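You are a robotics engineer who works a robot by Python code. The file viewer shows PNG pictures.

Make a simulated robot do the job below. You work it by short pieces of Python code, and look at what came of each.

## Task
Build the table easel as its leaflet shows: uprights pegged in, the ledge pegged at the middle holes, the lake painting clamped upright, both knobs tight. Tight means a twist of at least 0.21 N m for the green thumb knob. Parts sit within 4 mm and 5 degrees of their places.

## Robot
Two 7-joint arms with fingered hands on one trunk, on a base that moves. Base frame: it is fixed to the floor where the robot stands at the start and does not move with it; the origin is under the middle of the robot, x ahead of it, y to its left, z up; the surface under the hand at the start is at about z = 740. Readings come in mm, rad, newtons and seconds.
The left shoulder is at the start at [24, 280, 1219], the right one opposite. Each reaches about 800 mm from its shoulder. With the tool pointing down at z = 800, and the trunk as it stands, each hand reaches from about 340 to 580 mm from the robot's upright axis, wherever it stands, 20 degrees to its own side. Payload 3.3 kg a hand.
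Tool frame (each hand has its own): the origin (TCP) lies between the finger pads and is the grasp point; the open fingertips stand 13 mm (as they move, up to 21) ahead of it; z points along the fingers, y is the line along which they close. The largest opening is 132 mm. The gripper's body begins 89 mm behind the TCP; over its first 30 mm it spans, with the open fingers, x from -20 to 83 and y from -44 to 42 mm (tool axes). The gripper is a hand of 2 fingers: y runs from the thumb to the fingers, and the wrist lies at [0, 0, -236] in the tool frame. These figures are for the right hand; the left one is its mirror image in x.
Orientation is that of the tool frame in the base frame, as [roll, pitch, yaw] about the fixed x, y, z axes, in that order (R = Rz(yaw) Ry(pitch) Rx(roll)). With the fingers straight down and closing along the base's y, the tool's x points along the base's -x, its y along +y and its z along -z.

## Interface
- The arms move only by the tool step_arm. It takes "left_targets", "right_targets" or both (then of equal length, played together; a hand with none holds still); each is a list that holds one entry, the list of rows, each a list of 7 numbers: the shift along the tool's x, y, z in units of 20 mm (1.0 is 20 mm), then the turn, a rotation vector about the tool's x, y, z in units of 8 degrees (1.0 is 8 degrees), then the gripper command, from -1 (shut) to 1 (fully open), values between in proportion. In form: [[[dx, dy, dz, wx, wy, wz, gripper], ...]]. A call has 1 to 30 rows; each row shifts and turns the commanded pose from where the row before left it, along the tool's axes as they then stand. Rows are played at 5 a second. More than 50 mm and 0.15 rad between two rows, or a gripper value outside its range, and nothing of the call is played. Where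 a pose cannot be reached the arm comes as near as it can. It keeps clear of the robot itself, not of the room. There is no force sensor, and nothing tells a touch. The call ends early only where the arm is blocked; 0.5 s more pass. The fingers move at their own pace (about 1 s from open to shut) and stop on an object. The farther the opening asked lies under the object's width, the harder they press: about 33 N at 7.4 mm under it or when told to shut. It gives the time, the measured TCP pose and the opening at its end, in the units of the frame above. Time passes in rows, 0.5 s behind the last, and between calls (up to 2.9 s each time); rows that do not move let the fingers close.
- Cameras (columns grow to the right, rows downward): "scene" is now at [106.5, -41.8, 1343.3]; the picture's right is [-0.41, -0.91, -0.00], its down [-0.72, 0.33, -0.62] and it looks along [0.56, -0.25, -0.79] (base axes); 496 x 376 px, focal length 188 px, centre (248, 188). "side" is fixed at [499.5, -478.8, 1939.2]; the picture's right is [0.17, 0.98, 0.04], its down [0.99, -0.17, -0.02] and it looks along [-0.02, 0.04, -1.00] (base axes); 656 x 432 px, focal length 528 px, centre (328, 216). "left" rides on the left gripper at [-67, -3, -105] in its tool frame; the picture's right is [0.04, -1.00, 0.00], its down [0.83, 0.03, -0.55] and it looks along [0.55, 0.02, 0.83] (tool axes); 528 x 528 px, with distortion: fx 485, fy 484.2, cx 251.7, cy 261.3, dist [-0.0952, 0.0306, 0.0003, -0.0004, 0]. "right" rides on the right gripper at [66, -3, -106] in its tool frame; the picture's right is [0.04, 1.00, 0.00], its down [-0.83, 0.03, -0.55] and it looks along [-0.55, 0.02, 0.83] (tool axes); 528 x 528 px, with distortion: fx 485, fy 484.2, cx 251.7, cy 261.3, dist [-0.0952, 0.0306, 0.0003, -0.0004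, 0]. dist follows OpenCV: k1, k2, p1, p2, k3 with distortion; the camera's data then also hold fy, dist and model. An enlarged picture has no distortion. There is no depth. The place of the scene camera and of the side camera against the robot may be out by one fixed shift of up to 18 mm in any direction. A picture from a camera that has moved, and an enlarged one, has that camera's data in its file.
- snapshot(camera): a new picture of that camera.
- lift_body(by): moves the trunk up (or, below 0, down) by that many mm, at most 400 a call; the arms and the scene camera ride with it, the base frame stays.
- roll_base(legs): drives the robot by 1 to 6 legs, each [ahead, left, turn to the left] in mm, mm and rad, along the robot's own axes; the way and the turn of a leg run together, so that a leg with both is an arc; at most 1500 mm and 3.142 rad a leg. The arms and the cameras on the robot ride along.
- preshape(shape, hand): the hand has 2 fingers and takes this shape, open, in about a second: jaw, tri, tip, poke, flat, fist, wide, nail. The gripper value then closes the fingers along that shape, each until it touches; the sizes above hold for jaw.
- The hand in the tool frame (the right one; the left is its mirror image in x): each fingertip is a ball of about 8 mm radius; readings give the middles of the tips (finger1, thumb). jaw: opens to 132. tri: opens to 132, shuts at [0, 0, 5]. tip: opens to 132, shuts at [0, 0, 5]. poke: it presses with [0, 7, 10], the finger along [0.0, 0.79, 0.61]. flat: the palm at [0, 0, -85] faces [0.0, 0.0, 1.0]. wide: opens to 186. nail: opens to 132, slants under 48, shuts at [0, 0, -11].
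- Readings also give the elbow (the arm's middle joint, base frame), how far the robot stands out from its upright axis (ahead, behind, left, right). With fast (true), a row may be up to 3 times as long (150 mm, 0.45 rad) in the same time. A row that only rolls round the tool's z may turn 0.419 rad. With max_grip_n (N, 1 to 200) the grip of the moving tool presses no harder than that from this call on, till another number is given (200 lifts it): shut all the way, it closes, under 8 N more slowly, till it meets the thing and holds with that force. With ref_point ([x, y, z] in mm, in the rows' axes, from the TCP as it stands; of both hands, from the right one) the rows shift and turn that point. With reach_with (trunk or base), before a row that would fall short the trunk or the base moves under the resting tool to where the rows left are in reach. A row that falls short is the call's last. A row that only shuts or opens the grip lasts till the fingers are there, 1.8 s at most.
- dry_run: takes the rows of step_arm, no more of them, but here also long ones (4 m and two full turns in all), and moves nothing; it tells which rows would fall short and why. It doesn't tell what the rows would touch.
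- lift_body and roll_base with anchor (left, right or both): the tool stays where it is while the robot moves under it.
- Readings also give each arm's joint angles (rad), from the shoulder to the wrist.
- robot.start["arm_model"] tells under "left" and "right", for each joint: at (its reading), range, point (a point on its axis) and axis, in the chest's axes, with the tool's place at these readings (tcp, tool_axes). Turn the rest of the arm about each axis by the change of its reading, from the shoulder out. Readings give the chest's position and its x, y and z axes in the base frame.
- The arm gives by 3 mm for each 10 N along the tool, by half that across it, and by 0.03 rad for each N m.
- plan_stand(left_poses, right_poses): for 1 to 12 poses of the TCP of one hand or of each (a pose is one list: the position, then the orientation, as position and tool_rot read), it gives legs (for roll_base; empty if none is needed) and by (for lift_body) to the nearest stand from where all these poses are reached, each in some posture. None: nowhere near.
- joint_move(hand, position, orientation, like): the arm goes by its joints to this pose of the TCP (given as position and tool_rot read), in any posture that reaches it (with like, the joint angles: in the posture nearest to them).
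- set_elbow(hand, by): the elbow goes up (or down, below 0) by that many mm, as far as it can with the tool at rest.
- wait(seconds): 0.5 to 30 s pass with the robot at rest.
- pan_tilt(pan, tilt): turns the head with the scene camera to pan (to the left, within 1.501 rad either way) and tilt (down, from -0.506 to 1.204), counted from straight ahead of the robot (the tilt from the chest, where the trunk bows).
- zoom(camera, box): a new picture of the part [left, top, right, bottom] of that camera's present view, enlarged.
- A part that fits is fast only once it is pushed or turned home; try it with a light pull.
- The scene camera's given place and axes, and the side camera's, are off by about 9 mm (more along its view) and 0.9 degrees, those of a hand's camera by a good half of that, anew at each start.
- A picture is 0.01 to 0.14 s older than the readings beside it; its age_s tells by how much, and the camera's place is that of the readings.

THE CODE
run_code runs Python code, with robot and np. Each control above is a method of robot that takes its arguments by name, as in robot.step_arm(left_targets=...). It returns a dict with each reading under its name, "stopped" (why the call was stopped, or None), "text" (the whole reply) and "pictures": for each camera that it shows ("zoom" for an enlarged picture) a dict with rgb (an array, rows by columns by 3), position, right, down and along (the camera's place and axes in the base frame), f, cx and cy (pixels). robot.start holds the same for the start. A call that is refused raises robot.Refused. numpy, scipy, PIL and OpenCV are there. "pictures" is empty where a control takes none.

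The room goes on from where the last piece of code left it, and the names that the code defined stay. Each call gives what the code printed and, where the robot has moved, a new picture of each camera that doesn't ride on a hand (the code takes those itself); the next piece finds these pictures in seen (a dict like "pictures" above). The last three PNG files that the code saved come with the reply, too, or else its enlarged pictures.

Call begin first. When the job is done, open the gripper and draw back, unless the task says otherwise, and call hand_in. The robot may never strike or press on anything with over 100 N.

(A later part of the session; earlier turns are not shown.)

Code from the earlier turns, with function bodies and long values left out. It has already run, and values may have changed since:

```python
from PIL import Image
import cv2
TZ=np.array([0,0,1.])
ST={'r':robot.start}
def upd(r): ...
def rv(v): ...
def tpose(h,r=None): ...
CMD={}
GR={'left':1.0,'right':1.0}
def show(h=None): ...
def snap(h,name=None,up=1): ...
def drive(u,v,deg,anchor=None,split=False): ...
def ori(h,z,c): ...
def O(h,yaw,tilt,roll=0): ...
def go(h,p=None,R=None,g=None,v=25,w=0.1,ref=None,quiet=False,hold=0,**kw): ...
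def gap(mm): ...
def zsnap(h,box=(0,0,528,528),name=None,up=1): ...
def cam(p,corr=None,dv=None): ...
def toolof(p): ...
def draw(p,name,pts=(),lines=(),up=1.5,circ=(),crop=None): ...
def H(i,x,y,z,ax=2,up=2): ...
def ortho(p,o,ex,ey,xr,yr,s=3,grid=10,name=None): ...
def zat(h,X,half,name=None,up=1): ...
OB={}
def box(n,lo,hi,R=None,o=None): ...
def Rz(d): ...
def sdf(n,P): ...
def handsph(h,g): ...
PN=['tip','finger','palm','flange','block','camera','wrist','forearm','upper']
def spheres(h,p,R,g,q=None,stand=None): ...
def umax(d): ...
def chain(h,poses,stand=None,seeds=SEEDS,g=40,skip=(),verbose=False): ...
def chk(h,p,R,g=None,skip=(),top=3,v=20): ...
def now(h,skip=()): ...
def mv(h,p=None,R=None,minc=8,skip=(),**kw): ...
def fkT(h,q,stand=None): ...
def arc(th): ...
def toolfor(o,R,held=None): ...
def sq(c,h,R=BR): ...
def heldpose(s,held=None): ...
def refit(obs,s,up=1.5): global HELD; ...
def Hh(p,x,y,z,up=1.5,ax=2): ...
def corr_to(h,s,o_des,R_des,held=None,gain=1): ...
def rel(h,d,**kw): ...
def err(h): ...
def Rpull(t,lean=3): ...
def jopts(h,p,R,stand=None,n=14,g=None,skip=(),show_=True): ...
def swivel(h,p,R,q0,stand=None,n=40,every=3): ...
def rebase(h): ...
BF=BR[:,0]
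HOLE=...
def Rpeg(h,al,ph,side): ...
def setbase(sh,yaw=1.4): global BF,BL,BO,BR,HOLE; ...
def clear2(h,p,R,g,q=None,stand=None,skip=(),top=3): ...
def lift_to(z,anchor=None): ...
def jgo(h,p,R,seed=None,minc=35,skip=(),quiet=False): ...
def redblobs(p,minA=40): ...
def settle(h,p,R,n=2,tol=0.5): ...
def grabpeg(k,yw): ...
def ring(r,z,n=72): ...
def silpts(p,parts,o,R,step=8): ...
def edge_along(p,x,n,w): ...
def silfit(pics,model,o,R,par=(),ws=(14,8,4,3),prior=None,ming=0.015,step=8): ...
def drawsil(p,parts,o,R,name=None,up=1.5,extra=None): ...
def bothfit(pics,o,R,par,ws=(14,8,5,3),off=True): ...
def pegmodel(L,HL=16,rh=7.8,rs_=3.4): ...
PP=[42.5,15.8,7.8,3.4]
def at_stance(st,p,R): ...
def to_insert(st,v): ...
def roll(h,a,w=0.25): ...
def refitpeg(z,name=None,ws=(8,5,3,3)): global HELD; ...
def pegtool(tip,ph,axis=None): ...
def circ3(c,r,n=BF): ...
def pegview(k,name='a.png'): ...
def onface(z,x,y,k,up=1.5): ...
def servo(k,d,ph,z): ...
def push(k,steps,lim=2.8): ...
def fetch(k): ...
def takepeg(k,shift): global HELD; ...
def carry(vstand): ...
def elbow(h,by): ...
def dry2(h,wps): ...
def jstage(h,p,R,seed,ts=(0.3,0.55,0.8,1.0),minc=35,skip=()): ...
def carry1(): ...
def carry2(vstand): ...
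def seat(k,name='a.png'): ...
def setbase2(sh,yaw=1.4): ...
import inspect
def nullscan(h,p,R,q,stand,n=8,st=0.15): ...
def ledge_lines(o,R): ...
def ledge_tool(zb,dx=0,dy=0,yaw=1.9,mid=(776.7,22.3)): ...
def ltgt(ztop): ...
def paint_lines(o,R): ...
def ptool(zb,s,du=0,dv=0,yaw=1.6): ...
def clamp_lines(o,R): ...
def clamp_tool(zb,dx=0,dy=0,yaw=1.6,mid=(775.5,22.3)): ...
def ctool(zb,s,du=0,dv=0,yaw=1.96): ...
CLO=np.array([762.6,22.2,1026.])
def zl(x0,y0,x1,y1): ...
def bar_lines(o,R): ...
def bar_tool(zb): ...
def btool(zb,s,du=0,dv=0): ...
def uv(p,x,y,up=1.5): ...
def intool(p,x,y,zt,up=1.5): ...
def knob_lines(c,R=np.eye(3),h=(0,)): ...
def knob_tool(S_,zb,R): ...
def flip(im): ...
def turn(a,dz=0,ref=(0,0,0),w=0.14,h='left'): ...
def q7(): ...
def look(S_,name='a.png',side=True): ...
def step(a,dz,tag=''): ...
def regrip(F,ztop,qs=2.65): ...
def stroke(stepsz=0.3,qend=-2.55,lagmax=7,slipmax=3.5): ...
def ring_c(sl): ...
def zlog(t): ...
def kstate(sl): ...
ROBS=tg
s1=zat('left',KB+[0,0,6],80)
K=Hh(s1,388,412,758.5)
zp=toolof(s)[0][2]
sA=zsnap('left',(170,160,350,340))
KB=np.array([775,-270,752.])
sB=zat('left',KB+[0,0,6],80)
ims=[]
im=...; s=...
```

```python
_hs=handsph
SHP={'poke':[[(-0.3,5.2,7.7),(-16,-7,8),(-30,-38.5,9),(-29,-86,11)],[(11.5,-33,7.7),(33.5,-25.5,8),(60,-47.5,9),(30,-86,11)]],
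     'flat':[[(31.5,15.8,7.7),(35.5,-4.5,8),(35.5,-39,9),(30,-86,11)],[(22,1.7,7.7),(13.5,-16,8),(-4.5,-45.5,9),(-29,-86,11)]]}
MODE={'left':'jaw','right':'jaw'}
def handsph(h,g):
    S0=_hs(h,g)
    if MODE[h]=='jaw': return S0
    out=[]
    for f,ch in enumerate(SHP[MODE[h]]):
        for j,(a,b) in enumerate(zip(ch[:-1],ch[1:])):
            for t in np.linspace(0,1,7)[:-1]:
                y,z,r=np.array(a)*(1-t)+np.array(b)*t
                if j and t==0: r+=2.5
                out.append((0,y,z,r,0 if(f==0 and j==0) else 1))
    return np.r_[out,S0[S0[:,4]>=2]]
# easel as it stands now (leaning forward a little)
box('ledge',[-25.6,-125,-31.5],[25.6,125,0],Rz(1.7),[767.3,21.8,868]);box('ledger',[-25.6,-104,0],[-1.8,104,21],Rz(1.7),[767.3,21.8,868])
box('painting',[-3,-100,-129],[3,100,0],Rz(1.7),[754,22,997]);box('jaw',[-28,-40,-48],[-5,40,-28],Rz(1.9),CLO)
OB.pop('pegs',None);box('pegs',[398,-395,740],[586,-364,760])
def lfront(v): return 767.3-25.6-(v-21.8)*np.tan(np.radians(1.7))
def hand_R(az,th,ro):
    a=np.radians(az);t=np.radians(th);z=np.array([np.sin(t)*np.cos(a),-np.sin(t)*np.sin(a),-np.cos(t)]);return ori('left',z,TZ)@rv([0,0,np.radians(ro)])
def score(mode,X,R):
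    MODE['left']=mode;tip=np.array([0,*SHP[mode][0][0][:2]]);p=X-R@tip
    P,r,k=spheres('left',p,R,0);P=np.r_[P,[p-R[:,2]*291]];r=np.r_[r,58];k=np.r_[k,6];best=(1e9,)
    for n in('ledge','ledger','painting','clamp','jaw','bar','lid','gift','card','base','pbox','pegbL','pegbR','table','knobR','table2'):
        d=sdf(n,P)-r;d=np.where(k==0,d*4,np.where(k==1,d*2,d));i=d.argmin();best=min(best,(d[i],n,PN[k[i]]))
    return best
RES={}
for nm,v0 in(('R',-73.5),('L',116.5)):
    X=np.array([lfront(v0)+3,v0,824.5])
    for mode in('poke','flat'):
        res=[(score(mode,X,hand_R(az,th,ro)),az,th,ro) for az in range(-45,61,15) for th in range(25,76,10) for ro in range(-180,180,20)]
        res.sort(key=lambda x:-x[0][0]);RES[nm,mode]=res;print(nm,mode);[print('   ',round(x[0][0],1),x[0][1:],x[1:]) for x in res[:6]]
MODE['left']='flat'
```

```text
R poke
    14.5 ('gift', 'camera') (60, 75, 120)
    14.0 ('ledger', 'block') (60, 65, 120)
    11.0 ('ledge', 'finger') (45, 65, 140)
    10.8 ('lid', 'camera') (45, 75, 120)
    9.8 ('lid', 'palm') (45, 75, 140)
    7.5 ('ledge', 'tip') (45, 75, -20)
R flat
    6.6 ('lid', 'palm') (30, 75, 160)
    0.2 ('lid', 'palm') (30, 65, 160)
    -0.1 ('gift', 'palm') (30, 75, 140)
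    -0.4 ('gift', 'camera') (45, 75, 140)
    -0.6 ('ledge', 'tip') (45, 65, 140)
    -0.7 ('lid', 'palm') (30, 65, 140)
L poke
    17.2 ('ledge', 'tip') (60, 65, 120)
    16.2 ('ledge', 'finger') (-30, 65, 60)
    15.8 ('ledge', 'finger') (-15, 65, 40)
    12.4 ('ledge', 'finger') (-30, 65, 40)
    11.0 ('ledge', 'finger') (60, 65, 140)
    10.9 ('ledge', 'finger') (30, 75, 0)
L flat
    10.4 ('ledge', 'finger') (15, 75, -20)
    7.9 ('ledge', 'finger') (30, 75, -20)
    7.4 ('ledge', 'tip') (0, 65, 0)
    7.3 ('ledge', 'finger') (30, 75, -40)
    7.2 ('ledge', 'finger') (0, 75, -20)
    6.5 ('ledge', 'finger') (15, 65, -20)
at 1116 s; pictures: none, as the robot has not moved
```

```python
def pscore(R,v0,back):
    X=np.array([lfront(v0)+3,v0,824.5]);return min(score('poke',X,R),score('poke',X+[-back,0,0],R),score('poke',X+[-back,10,40],R),score('poke',X+[-back,30,100],R))
res=[(pscore(hand_R(az,th,ro),-73.5,19),az,th,ro) for az in range(40,71,5) for th in range(55,81,5) for ro in range(100,161,10)]
res.sort(key=lambda x:-x[0][0]);[print('R',round(x[0][0],1),x[0][1:],x[1:],'L',pscore(hand_R(*x[1:]),116.5,23)) for x in res[:8]]
MODE['left']='poke';TIP=np.array([0,-0.3,5.2])
Rp=hand_R(*res[0][1:]);print(Rp.round(2))
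def ptl(X,R=None): R=Rp if R is None else R;return np.array(X,float)-R@TIP,R
ps=[ptl([720,140,950]),ptl([720,116.5,824]),ptl([742,116.5,824]),ptl([715,20,830]),ptl([728,-73.5,824]),ptl([748,-73.5,824])]
for st in [(176,-70,-30),(176,-150,-30),(175,-100,-45),(175,-200,-45),(179,-278,-55),(170,-100,-15),(170,-200,-15),(120,-100,-15),(120,-100,0)]:
    for cz in (1220,1300,1380):
        b=chain('left',ps,stand=(*st,cz),g=0,skip=('table',));print(st,cz,round(b[1],2),b[2] and (round(b[2][0]),b[2][1]),np.round(b[3][0],1).tolist(),np.round(b[3][-1],1).tolist())
```

```text
R 13.8 ('lid', 'camera') (55, 75, 120) L (np.float64(2.8637892462326775), 'gift', 'camera')
R 12.3 ('lid', 'camera') (60, 75, 110) L (np.float64(3.1994556900851876), 'table2', 'wrist')
R 11.8 ('ledge', 'finger') (60, 70, 120) L (np.float64(16.383782787062472), 'gift', 'camera')
R 11.1 ('ledge', 'finger') (60, 75, 120) L (np.float64(3.178108569849428), 'table2', 'wrist')
R 10.6 ('ledge', 'finger') (55, 70, 130) L (np.float64(10.024026770932181), 'gift', 'camera')
R 10.2 ('lid', 'camera') (60, 65, 120) L (np.float64(17.2), 'ledge', 'tip')
R 9.9 ('ledge', 'finger') (55, 75, 130) L (np.float64(3.1491363122362372), 'table2', 'wrist')
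R 9.6 ('ledge', 'finger') (55, 65, 130) L (np.float64(14.488256595594294), 'ledge', 'finger')
[[ 0.8 -0.3  0.6]
 [ 0.4 -0.5 -0.8]
 [ 0.5  0.8 -0.3]]
(176, -70, -30) 1220 0.59 (-1, 'table2') [0.4, 1.7, -1.6, 1.9, 0.9, 0.3, 0.8] [0.2, 0.8, -0.8, 1.6, 0.2, 0.0, 0.3]
(176, -70, -30) 1300 0.63 (2, 'table2') [-0.3, 1.4, -0.9, 1.6, 0.8, 0.4, 0.7] [0.2, 0.6, -0.8, 1.1, 0.2, 0.3, 0.2]
(176, -70, -30) 1380 -4.1 (126, 'table2') [-0.3, 1.0, -0.6, 1.3, 0.4, 0.6, 0.5] [0.1, 0.6, -0.6, 0.4, 0.0, 1.1, 0.0]
(176, -150, -30) 1220 0.42 (5, 'table2') [-0.7, 0.8, 0.9, 1.6, -0.9, 0.6, 0.1] [-0.0, 1.0, -0.8, 1.6, 0.3, 0.2, 0.4]
(176, -150, -30) 1300 0.47 (3, 'table2') [-0.6, 1.4, -0.7, 1.3, 1.0, 0.6, 0.9] [0.0, 0.7, -0.7, 1.2, 0.2, 0.5, 0.2]
(176, -150, -30) 1380 -4.4 (125, 'table2') [-0.4, 1.0, -0.4, 1.0, 0.4, 0.9, 0.5] [0.0, 0.7, -0.5, 0.5, 0.0, 1.2, 0.1]
(175, -100, -45) 1220 0.28 (10, 'table2') [-0.9, 0.4, 1.3, 1.8, -1.1, 0.5, 0.0] [-0.4, 1.1, -0.7, 1.7, 0.7, 0.1, 0.4]
(175, -100, -45) 1300 0.32 (9, 'table2') [-0.8, 0.4, 1.0, 1.5, -1.0, 0.6, -0.2] [-0.3, 0.8, -0.5, 1.3, 0.4, 0.4, 0.3]
(175, -100, -45) 1380 -4.16 (124, 'table2') [-0.8, 0.9, -0.3, 1.1, 0.9, 0.8, 0.7] [-0.3, 0.6, -0.1, 0.5, 0.0, 1.2, 0.0]
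(175, -200, -45) 1220 0.09 (10, 'table2') [-1.1, 0.6, 1.3, 1.3, -1.2, 0.9, -0.2] [-0.6, 0.4, 0.7, 1.6, -0.7, 0.4, -0.2]
(175, -200, -45) 1300 -3.06 (4, 'table2') [-1.1, 0.9, -0.1, 0.9, 1.2, 1.0, 1.2] [-0.4, 0.8, -0.1, 0.3, 0.0, 1.5, 0.2]
(175, -200, -45) 1380 -4.7 (133, 'table2') [-0.8, 0.8, 0.3, 0.7, -0.3, 1.3, -0.1] [-0.2, 0.7, -0.2, 0.1, -0.0, 1.5, 0.0]
(179, -278, -55) 1220 -4.39 (119, 'table2') [2.0, 2.5, -2.4, 0.6, 0.8, 1.7, 1.2] [2.5, 2.5, -2.5, 0.1, 1.0, 2.0, 1.2]
(179, -278, -55) 1300 -5.1 None [-0.8, 0.8, 0.4, 0.1, -0.0, 1.9, 0.3] [-0.8, 0.8, 0.4, 0.1, -0.0, 1.9, 0.3]
(179, -278, -55) 1380 -5.59 None [-1.0, 0.6, 0.5, 0.5, 0.0, 1.6, 0.2] [-1.0, 0.6, 0.5, 0.5, 0.0, 1.6, 0.2]
(170, -100, -15) 1220 0.84 (1, 'table2') [0.3, 1.4, -0.8, 1.7, 0.1, 0.4, 0.6] [0.5, 0.6, -1.1, 1.3, 0.0, 0.2, 0.3]
(170, -100, -15) 1300 0.48 (2, 'table2') [0.2, 1.2, -0.8, 1.4, 0.1, 0.6, 0.5] [0.5, 0.4, -1.0, 0.7, 0.0, 0.5, 0.2]
(170, -100, -15) 1380 -4.44 (128, 'table2') [0.3, 0.9, -0.9, 1.0, 0.0, 0.8, 0.3] [0.4, 0.6, -1.0, 0.5, 0.0, 1.0, 0.1]
(170, -200, -15) 1220 0.79 (1, 'table2') [0.1, 1.4, -0.8, 1.4, 0.3, 0.8, 0.7] [0.4, 0.8, -1.0, 1.3, 0.0, 0.4, 0.3]
(170, -200, -15) 1300 -4.17 (126, 'table2') [0.2, 1.2, -0.7, 1.1, 0.0, 0.9, 0.5] [0.4, 0.8, -1.0, 0.5, 0.0, 1.2, 0.3]
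(170, -200, -15) 1380 -4.74 (124, 'table2') [0.6, 0.5, 2.1, 0.4, -0.4, -1.7, -2.5] [0.6, 0.3, 2.0, 0.5, 0.0, -1.6, -3.0]
(120, -100, -15) 1220 0.8 (0, 'table2') [0.5, 1.2, -0.9, 1.5, -0.1, 0.5, 0.6] [0.7, 0.5, -1.1, 1.0, -0.0, 0.3, 0.3]
(120, -100, -15) 1300 -4.11 (123, 'table2') [1.0, 0.0, 2.0, 1.1, -0.5, -1.9, -2.3] [0.8, 0.2, 2.0, 0.5, 0.0, -1.4, -2.9]
(120, -100, -15) 1380 -4.69 (123, 'table2') [0.7, 0.3, 2.0, 0.5, -0.6, -1.5, -2.3] [0.7, 0.2, 2.0, 0.5, 0.0, -1.4, -3.0]
(120, -100, 0) 1220 -4.07 (125, 'table2') [1.0, 0.8, -1.3, 1.0, -0.2, 0.6, 0.5] [0.9, 0.4, -1.4, 0.3, 0.0, 1.0, 0.5]
(120, -100, 0) 1300 -4.54 (122, 'table2') [0.9, 0.0, 1.6, 0.5, -0.5, -1.4, -2.1] [0.9, -0.0, 1.8, 0.5, 0.0, -1.4, -2.8]
(120, -100, 0) 1380 -5.31 None [0.8, 0.5, -1.4, 0.5, 0.0, 0.9, 0.4] [0.8, 0.5, -1.4, 0.5, 0.0, 0.9, 0.4]
at 1116 s; pictures: none, as the robot has not moved
```

```python
mv('right',[230,-700,1330],O('right',180,-12),minc=25,quiet=True)
upd(robot.preshape(shape='poke',hand='left'));MODE['left']='poke';print(ST['r']['left_fingertips'],GR['left'])
mv('left',[720,-160,1125],O('left',110,-5),quiet=True);print(ST['r']['left_fingertips'],ST['r']['left_shape'])
print(umax(-30))
drive(177,-130,-30);rebase('left');rebase('right');show('left');print(now('right'))
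Rp=hand_R(60,66,120)
print(dry2('left',[([680,150,1000],O('left',150,-20))]))
```

```text
[[0.3, 9.6, -30.4], [0.3, 2.5, 5.0]] -0.36363636363636365
[[0.0, 10.8, -33.2], [0.1, 0.0, 5.2]] poke
180.73720558371176
left [ 608.   210.1 1126. ] z [0.06, -0.07, -1.0] y [-0.7, -0.72, 0.0] gap 0.2  err [-0.3  0.5  0.8] rot(mrad) [-0.2 -0.5  0.9] 
   q [1.09, 1.75, -1.35, 2.14, -1.22, -0.08, 0.11] elb [ 452.3  367.7 1485.8]
robot [ 173.7 -133.   -29. ] chest z 1468.1 t 1126.5 stopped None
[(349, 'leaflet', 'tip'), (373, 'lid', 'tip'), (400, 'leafrib2', 'tip')]
every row is in reach
at 1127 s; pictures: scene, side
```

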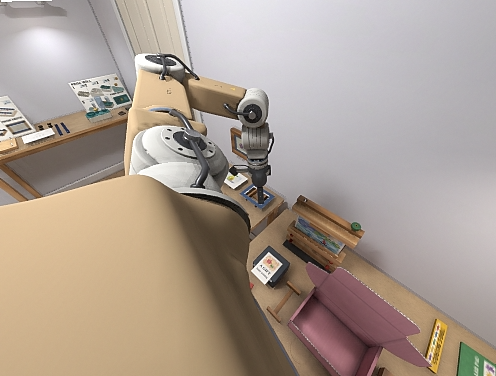

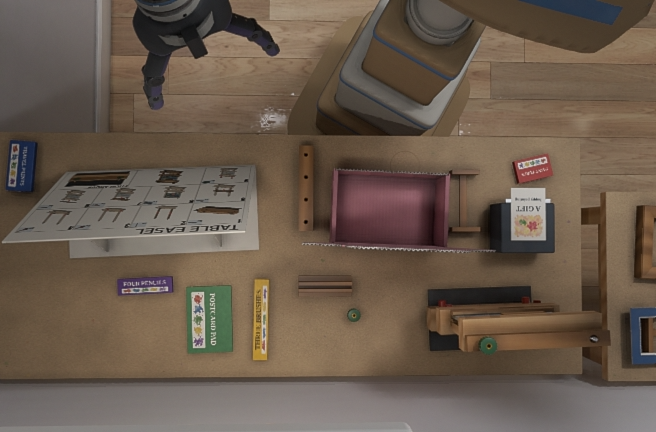

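```python
mv('left',[650,150,1050],hand_R(60,30,120),quiet=True)
lift_to(1360,anchor='left');rebase('left')
mv('left',*ptl([680,130,950],Rp),quiet=True);show('left')
lift_to(1250,anchor='left');rebase('left');rebase('right');print(now('right'))
mv('left',*ptl([700,120,870],Rp),minc=6)
s=snap('left','a.png',2);print(s['id'])
```

```text
left [676.8 135.6 951.4] z [0.46, -0.79, -0.4] y [-0.26, -0.55, 0.79] gap 0.2  err [-0.7  1.7 -1. ] rot(mrad) [-1.8 -2.3  0.5] 
   q [0.65, 1.32, -2.28, 1.32, 1.19, 0.36, 0.94] elb [ 496.8  325.  1270.6]
robot [ 173.7 -133.1  -29. ] chest z 1357.6 t 1133.5 stopped None
[(178, 'leaflet', 'tip'), (196, 'leafrib2', 'tip'), (264, 'lid', 'tip')]
left [698.8 123.  870. ] z [0.45, -0.79, -0.41] y [-0.25, -0.56, 0.79] gap 0.2  err [ 1.2 -1.  -2.4] rot(mrad) [ 0.7  4.8 -2.2] 
   q [0.78, 1.44, -2.19, 1.46, 0.96, 0.43, 0.86] elb [ 493.2  337.6 1197.7]
robot [ 173.7 -133.1  -29. ] chest z 1252.3 t 1136.9 stopped None
   path [(29, 'ledge', 'finger'), (31, 'ledger', 'tip'), (40, 'painting', 'tip')] now [(28, 'ledge', 'finger'), (30, 'ledger', 'tip'), (39, 'painting', 'tip')]
677
at 1137 s; pictures: scene, side, a.png
```

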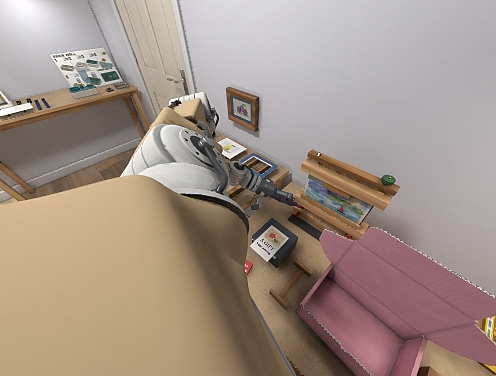

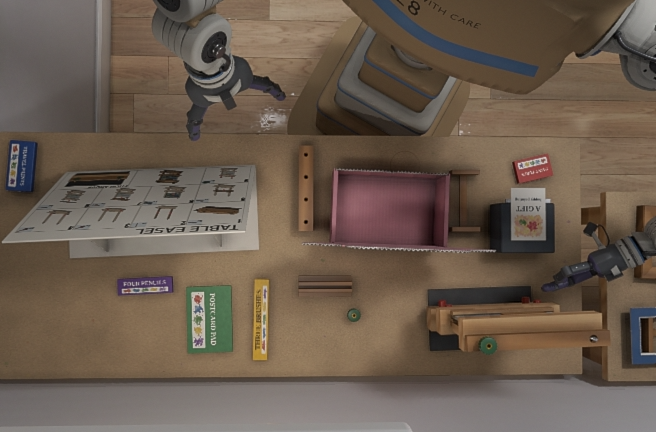

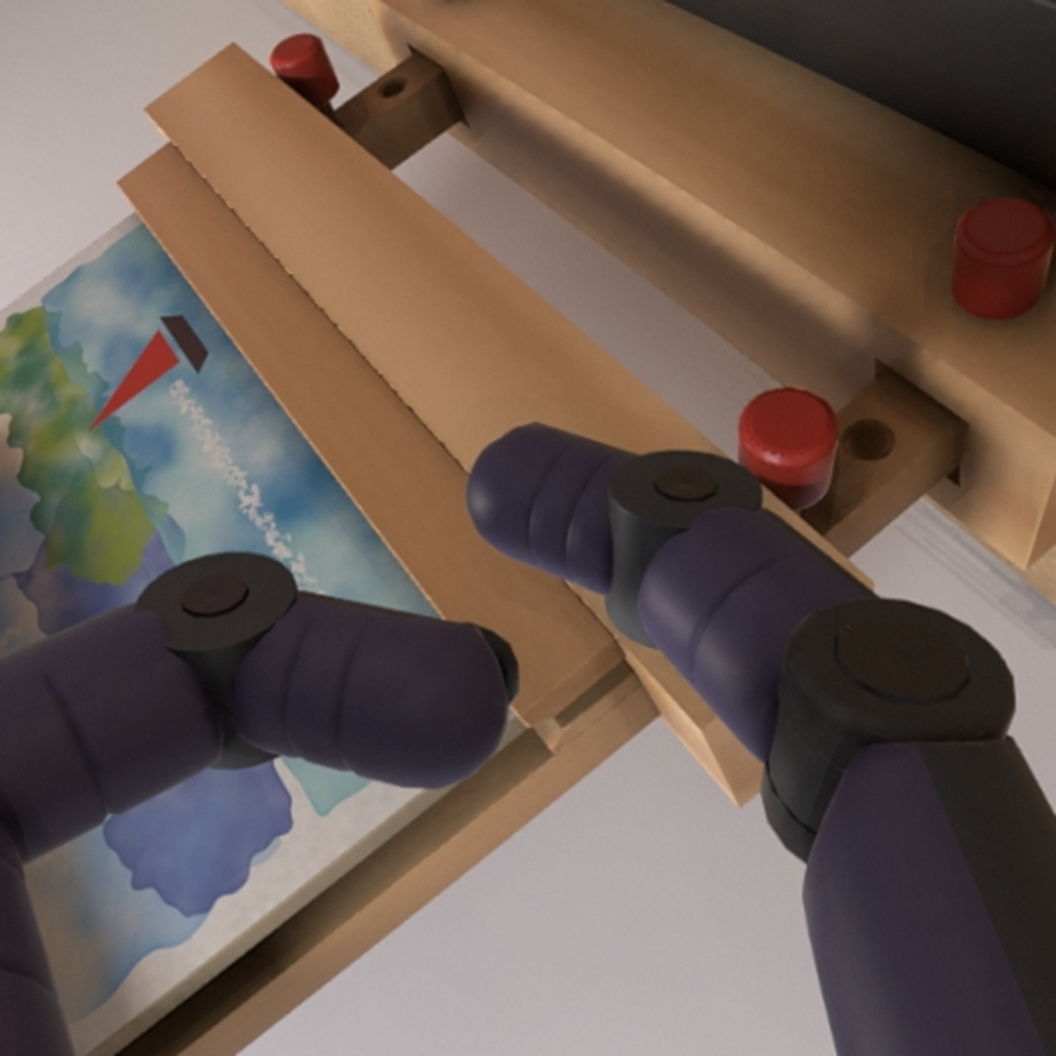

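```python
print(H(677,788,421,732.6,ax=0),H(677,1003,230,734.5,ax=0),H(677,297,50,741.4,ax=0))
print('ledge bottom edge',H(677,233,42,745.4,ax=0),H(677,873,583,738,ax=0))
mv('left',*ptl([712,117,827],Rp),minc=6,v=10)
s=snap('left','a.png',2);tp,tR=toolof(s);print(s['id'],'tip',tp+tR@TIP)
s2=zat('side',[735,118,825],26,'b.png',1.5)
```

```text
[732.6 118.3 826.6] [734.5 115.3 774.3] [741.4 -68.5 827.2]
ledge bottom edge [ 745.4 -100.4  836.2] [738.  145.2 835.5]
left [710.  119.6 828.2] z [0.45, -0.79, -0.41] y [-0.25, -0.56, 0.79] gap 0.2  err [ 0.4 -1.3 -1.2] rot(mrad) [ 0.7  4.8 -2.2] 
   q [0.6, 1.24, -2.12, 1.17, 1.11, 0.4, 1.01] elb [ 505.3  310.3 1148.5]
robot [ 173.7 -133.1  -29. ] chest z 1252.3 t 1138.4 stopped None
   path [(21, 'ledge', 'finger'), (23, 'gift', 'camera'), (29, 'ledger', 'tip')] now [(21, 'ledge', 'tip'), (22, 'gift', 'camera'), (30, 'peguL', 'finger')]
678 tip [712.8 116.3 826.5]
at 1138 s; pictures: scene, side, a.png, b.png
```

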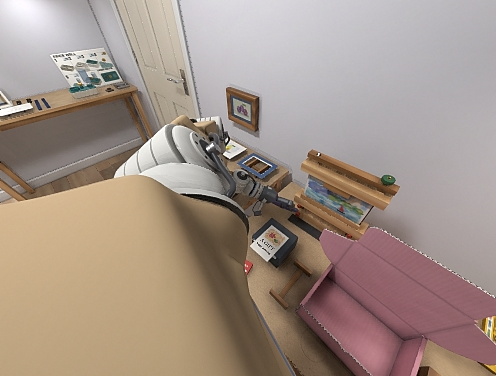

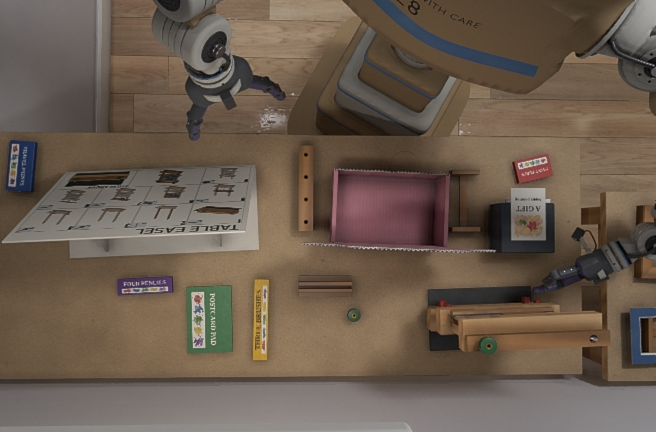

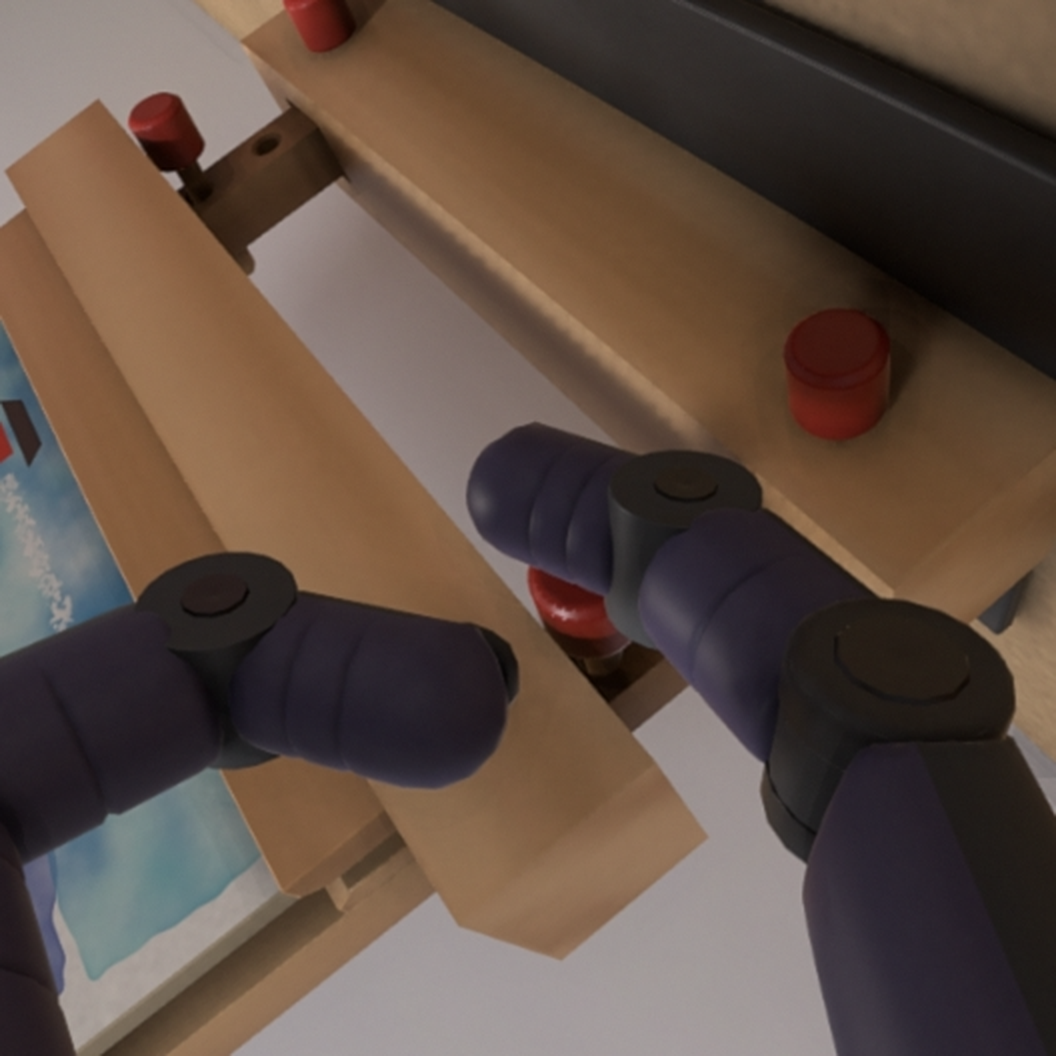

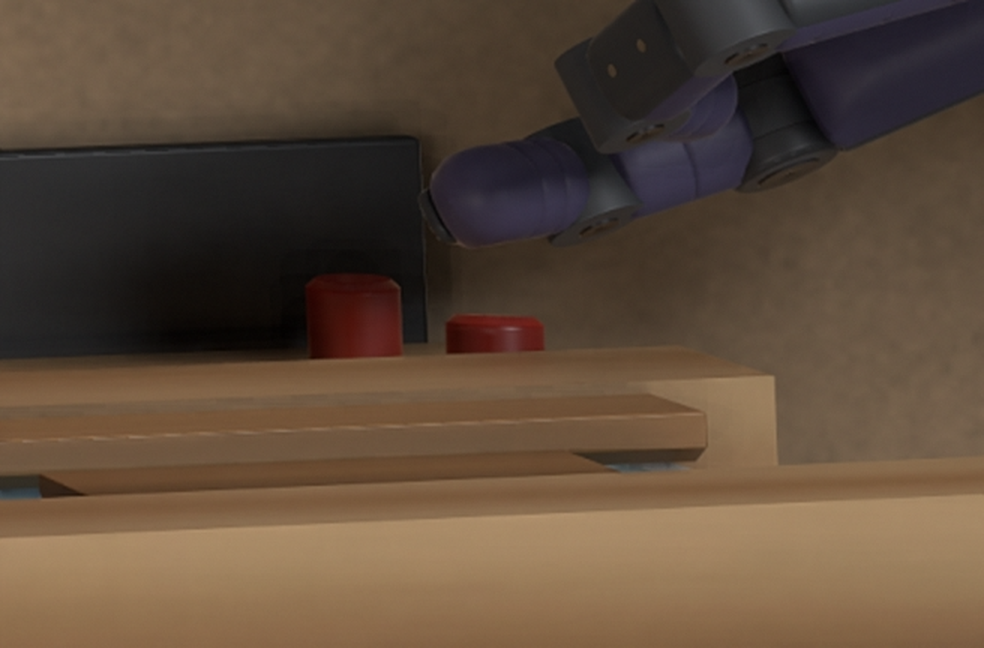

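```python
def tipnow():
    s=snap('left');tp,tR=toolof(s);p2,R2=tpose('left');return (tp+tR@TIP+p2+R2@TIP)/2
def goto_tip(X,n=2):
    for k in range(n): rel('left',(np.array(X)-tipnow())*(1 if k==0 else 0.6),v=5,quiet=True)
def press(nmax,home,lim=2.6):
    e0=np.mean([tipnow()-(CMD['left'][0]+CMD['left'][1]@TIP) for _ in range(1)],0)
    for k in range(nmax):
        rel('left',BF*2,v=1.0,quiet=True);t=tipnow();e=t-(CMD['left'][0]+CMD['left'][1]@TIP)-e0
        print(k,'tip',np.round(t,1),'lag',np.round(e,1),ST['r']['left_fingertips'][1])
        if -e[0]>lim or t[0]>home: break
goto_tip([721,118,824.7]);print(tipnow())
press(7,743)
s=snap('left','a.png',1.5);s2=zat('side',[735,118,825],26,'b.png',1.5)
```

```text
[721.  117.9 824.8]
0 tip [723.2 116.7 824. ] lag [ 0.2 -1.2 -0.7] [0.1, 0.0, 5.2]
1 tip [725.1 117.7 825.8] lag [ 0.2 -0.4  1.1] [0.1, 0.0, 5.2]
2 tip [727.2 117.4 823.6] lag [ 0.2 -0.7 -1.1] [-0.6, 1.5, 4.5]
3 tip [728.2 118.7 825.1] lag [-0.8  0.5  0.4] [-0.6, 1.5, 4.5]
4 tip [729.3 118.3 825.1] lag [-1.7  0.1  0.3] [-0.4, 1.3, 4.9]
5 tip [730.6 118.  826.3] lag [-2.4 -0.2  1.5] [-0.2, -0.1, 4.1]
6 tip [730.8 118.6 826.2] lag [-4.2  0.3  1.4] [-0.7, 1.0, 3.7]
at 1145 s; pictures: scene, side, a.png, b.png
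```

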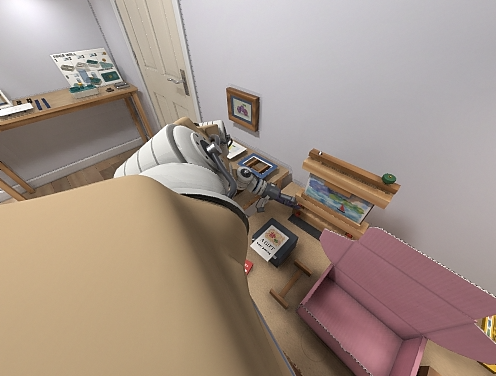

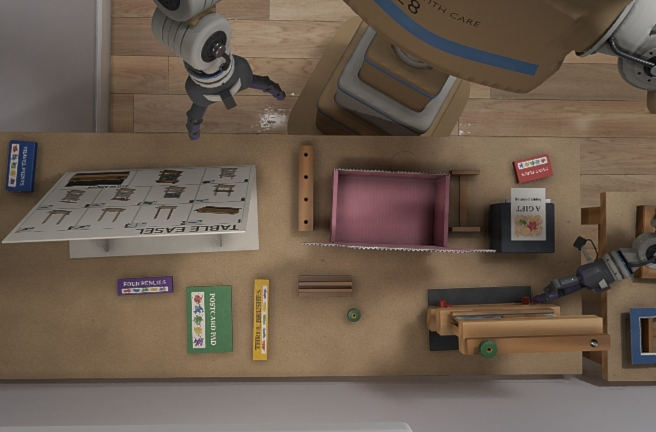

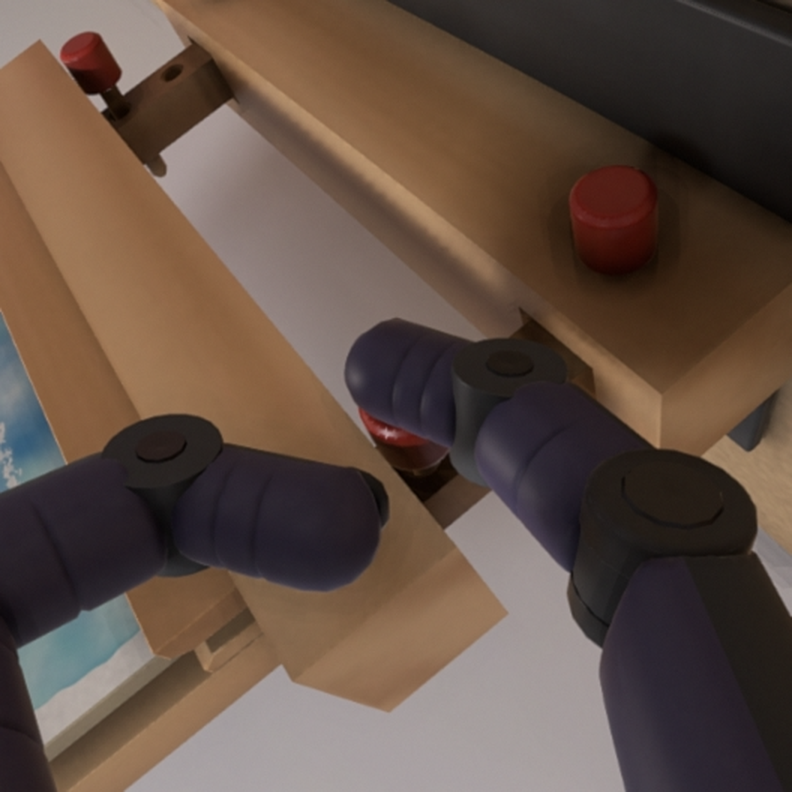

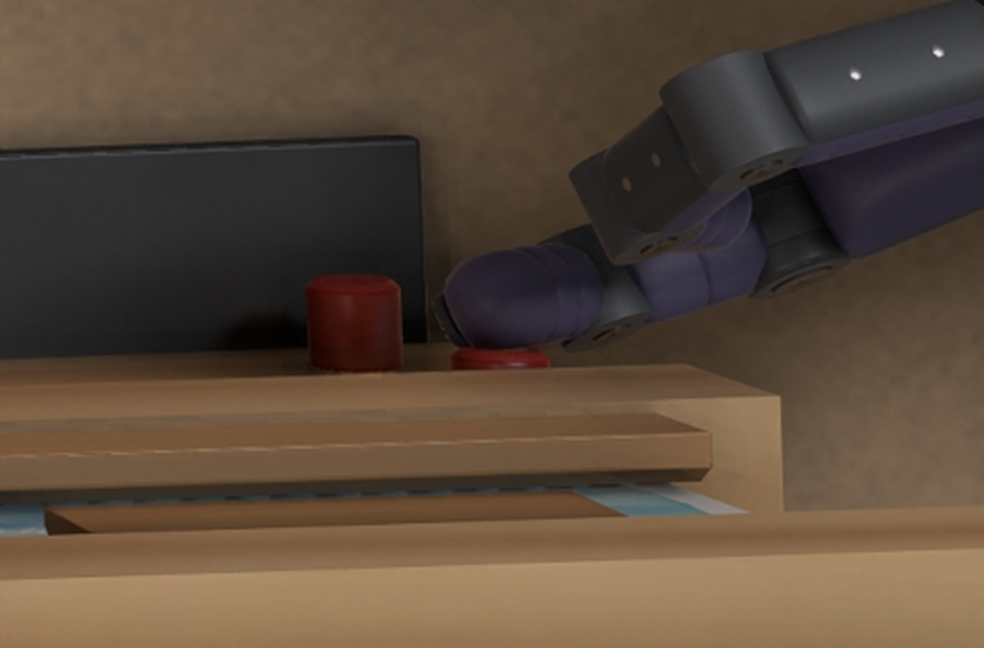

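```python
E0=np.array([0.8,-1.0,-1.0])
def lagv(): t=tipnow();return t,t-(CMD['left'][0]+CMD['left'][1]@TIP)-E0
t,e=lagv();print(t,e)
rel('left',-BF*1.0,quiet=True)
for dz in (1.0,1.0,1.0,-1.0,-1.0):
    rel('left',[0,0,dz],quiet=True);t,e=lagv();print(dz,np.round(t,1),np.round(e,1))
s=snap('left','a.png',1.5);s2=zat('side',[735,118,825],26,'b.png',1.5)
```

```text
[730.8 118.6 826.2] [-4.5  1.3  2.1]
1.0 [730.5 118.5 826.5] [-3.8  1.2  1.4]
1.0 [730.4 118.2 826.6] [-3.9  0.8  0.5]
1.0 [732.4 117.  828.4] [-1.9 -0.3  1.3]
-1.0 [733.2 117.6 826.2] [-1.1  0.3  0. ]
-1.0 [732.9 118.  825.8] [-1.4  0.7  0.7]
at 1148 s; pictures: scene, side, a.png, b.png
```

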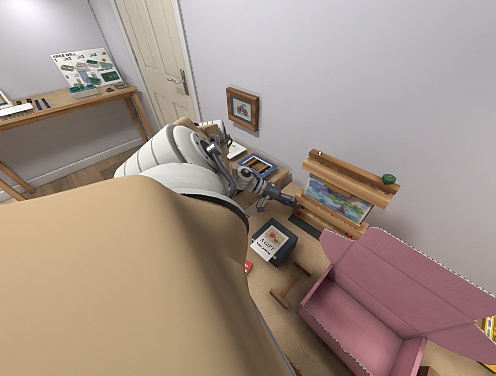

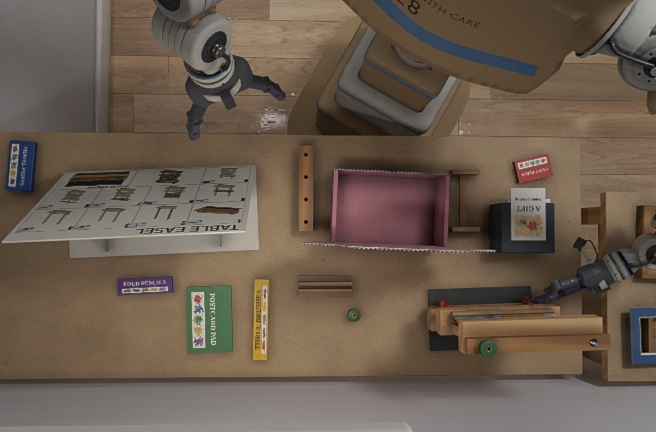

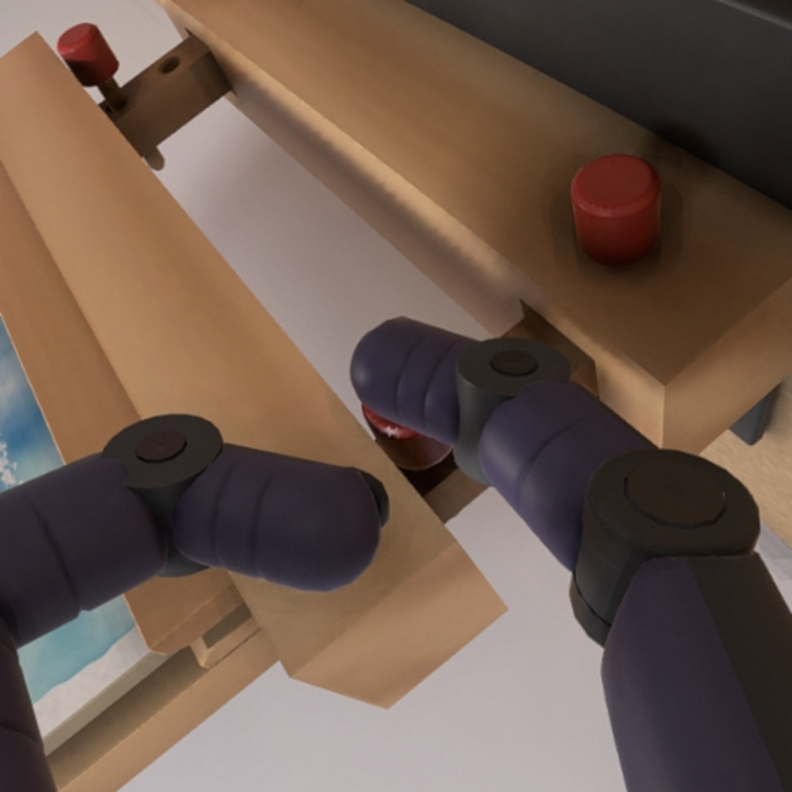

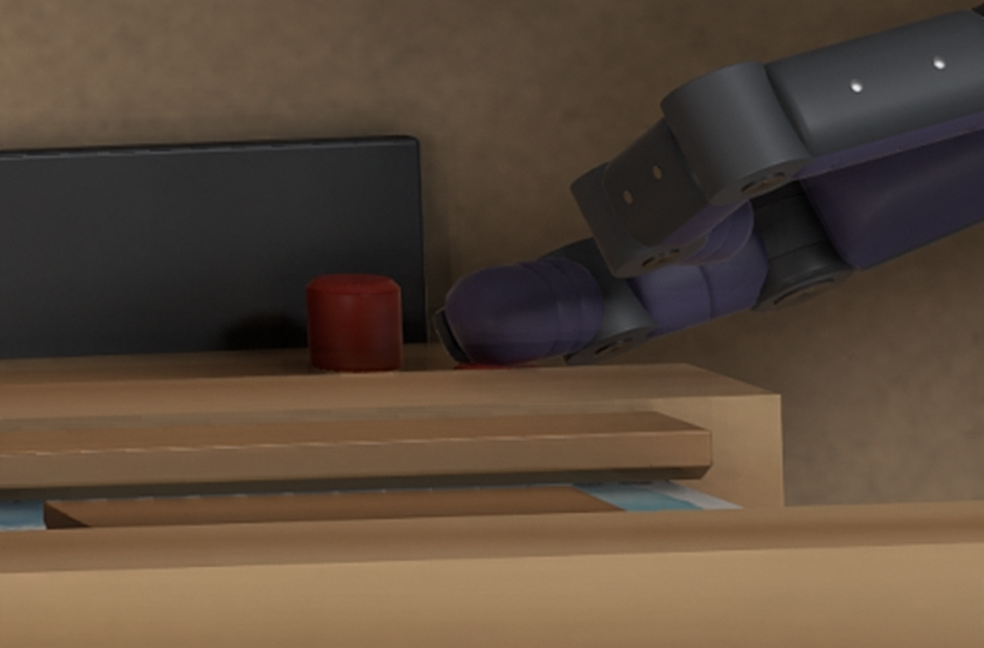

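```python
def press2(umax_,n=30,lim=2.4):
    stuck=0;t,e=lagv()
    for k in range(n):
        if -e[0]<lim:
            rel('left',BF*1.5,quiet=True);t,e=lagv();print('adv',np.round(t,1),np.round(e,1))
        else:
            u0=t[0];up=0
            for j in range(2):
                rel('left',[0,0,1.1],quiet=True);up+=1.1;t,e=lagv()
                if t[0]-u0>1.2: break
            rel('left',[0,0,-up],quiet=True);t,e=lagv();print('rock',up,np.round(t,1),np.round(e,1))
            stuck=stuck+1 if t[0]-u0<0.7 else 0
            if stuck>=2: print('no more advance');break
        if t[0]>umax_: print('far enough');break
rel('left',[0,0,0.5],quiet=True)
press2(746.5)
s=snap('left','a.png',1.5);s2=zat('side',[735,118,825],26,'b.png',1.5)
```

```text
adv [733.2 117.8 825.7] [-2.6  0.5  0.1]
rock 1.1 [735.8 118.1 827.8] [-0.   0.7  2.2]
adv [736.  118.7 826.7] [-1.3  1.3  1.1]
adv [738.5 118.5 827. ] [-0.3  1.1  1.4]
adv [739.8 118.6 825.6] [-0.5  1.1 -0. ]
adv [740.  118.7 825.6] [-1.8  1.2 -0. ]
adv [741.7 118.9 826.2] [-1.6  1.4  0.6]
adv [741.7 119.  826.2] [-3.1  1.4  0.6]
rock 2.2 [741.3 119.7 827. ] [-3.5  2.1  1.4]
rock 2.2 [740.8 118.2 826.3] [-4.   0.7  0.6]
no more advance
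at 1157 s; pictures: scene, side, a.png, b.png
```

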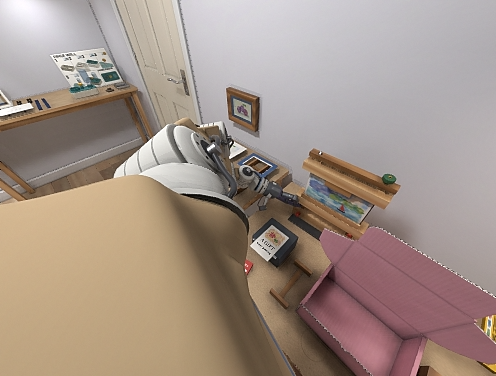

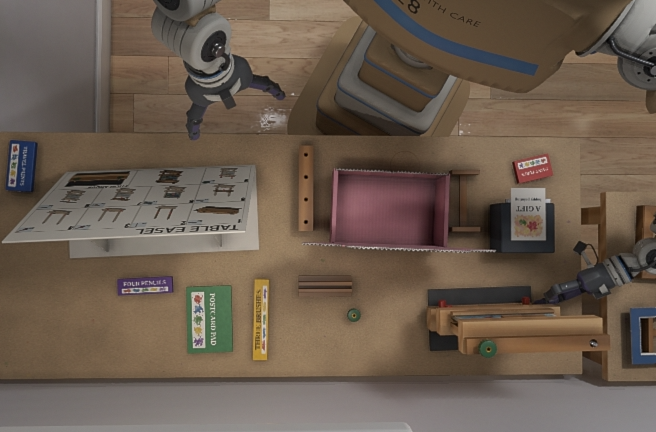

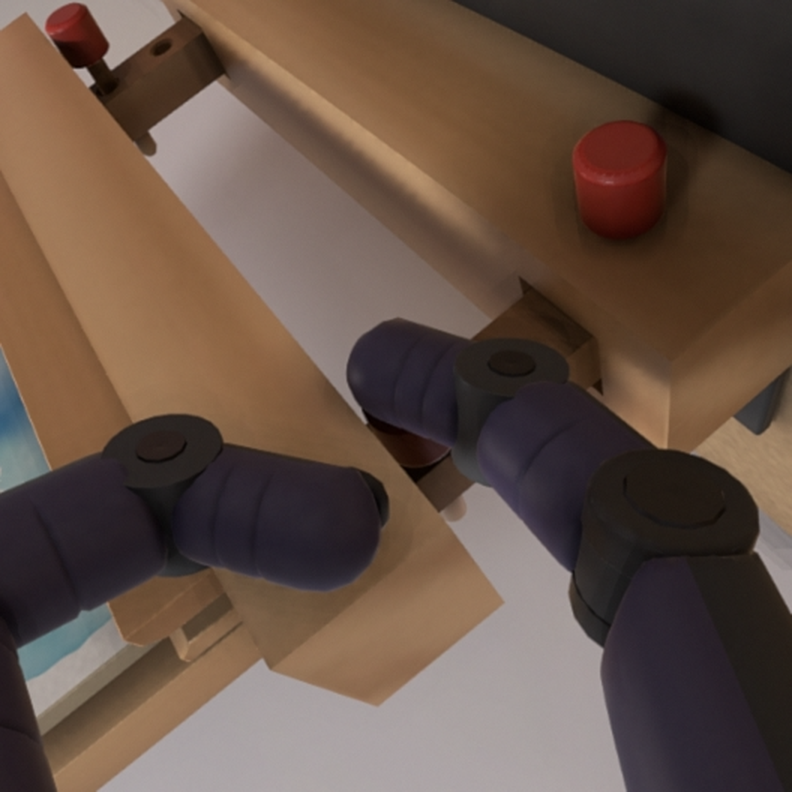

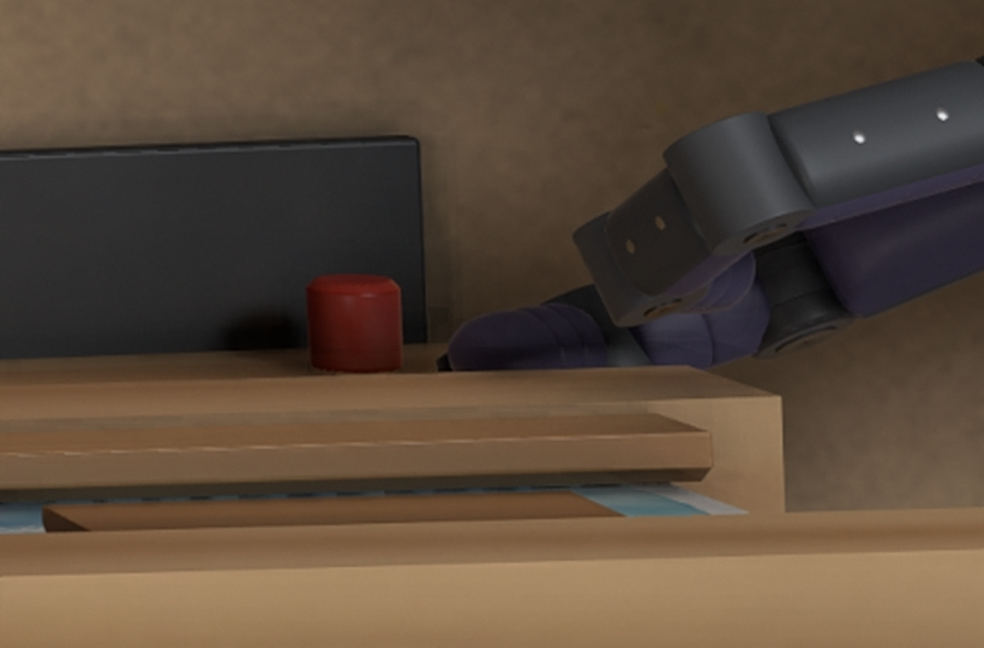

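```python
rel('left',-BF*8,v=2,quiet=True);rel('left',-BF*22,v=8,quiet=True)
mv('left',*ptl([712,150,826],Rp),minc=5,v=12,quiet=True)
z=zat('left',HOLE['uL']+[-8,0,-1],55);print(z['id'])
def rot(im,p):
    "turn a picture so that world up is up"
    o_,R_=cam(p);a=np.degrees(np.arctan2(R_[2,0],-R_[2,1]));M=cv2.getRotationMatrix2D((im.shape[1]/2,im.shape[0]/2),a,1);return cv2.warpAffine(im,M,im.shape[1::-1])
draw(z,'a.png',up=1.5)
s2=zat('side',[735,118,825],26,'b.png',1.5)
```

```text
720
at 1160 s; pictures: scene, side, a.png, b.png
```

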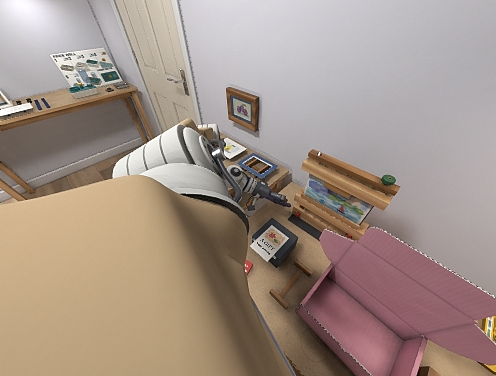

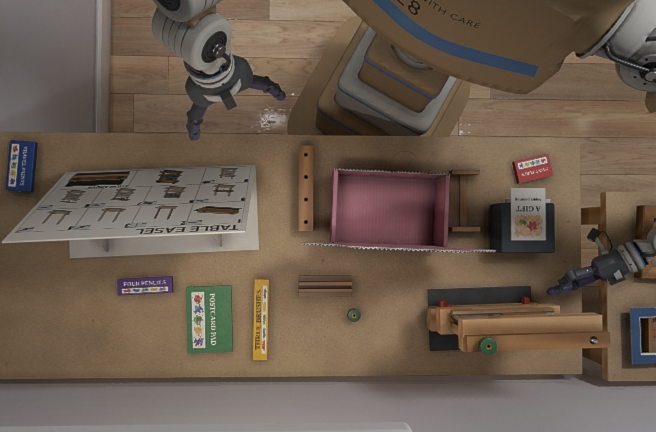

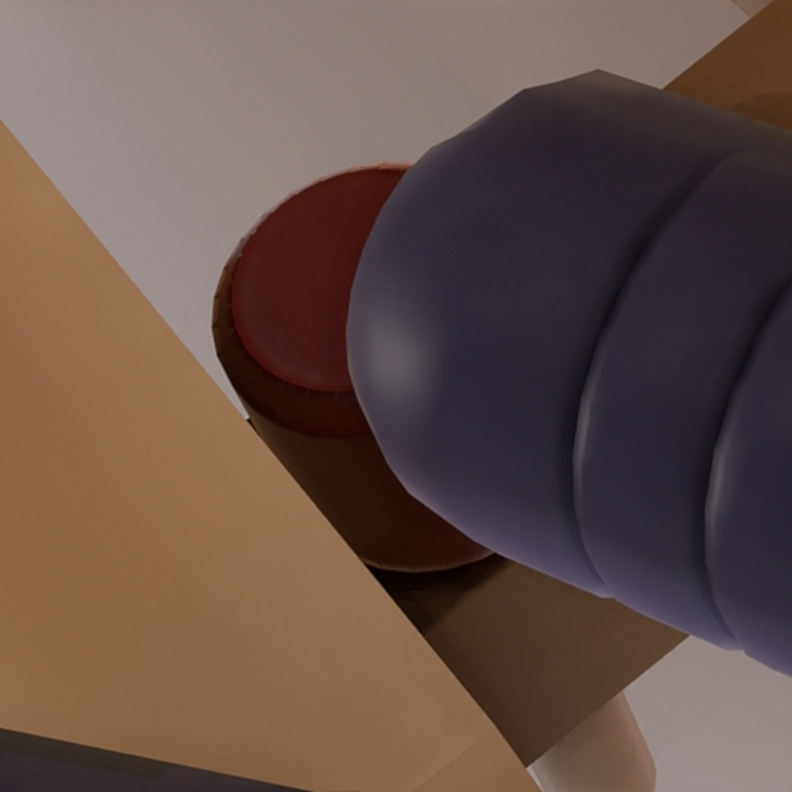

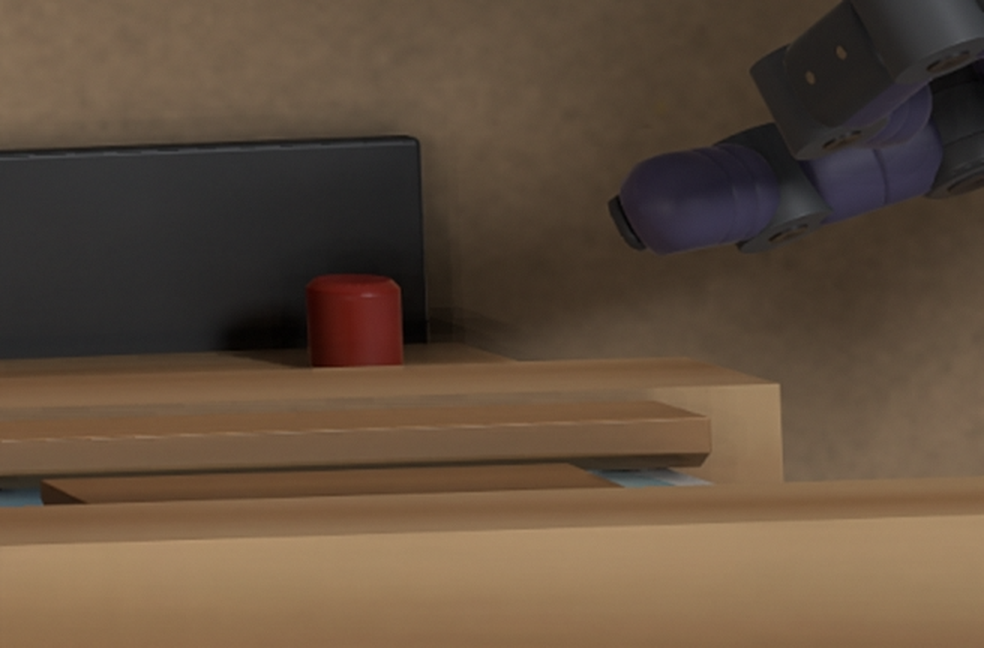

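```python
Rv=hand_R(85,66,120)
print(chk('left',*ptl([716,165,822],Rv)))
mv('left',*ptl([716,165,822],Rv),minc=5,v=12,quiet=True)
z=zat('left',HOLE['uL']+[0,0,-1],70);print(z['id'],cam(z)[0])
im=z['rgb'].astype(float);Image.fromarray(np.clip(255*(im/255)**0.6,0,255).astype(np.uint8)).resize((1056,1056),Image.BICUBIC).save('a.png')
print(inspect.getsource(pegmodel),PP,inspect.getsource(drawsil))
```

```text
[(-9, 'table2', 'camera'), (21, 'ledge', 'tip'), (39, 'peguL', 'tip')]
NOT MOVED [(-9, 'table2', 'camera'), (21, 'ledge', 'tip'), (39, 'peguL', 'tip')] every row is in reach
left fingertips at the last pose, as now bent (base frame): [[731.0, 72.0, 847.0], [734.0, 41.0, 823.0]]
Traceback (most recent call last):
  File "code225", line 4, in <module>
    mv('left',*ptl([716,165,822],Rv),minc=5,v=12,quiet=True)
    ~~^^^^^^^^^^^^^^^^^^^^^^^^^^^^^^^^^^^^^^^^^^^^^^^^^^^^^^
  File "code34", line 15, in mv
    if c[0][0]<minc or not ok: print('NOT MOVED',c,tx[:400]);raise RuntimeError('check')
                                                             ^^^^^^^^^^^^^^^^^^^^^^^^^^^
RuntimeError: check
at 1160 s; pictures: scene, side
```

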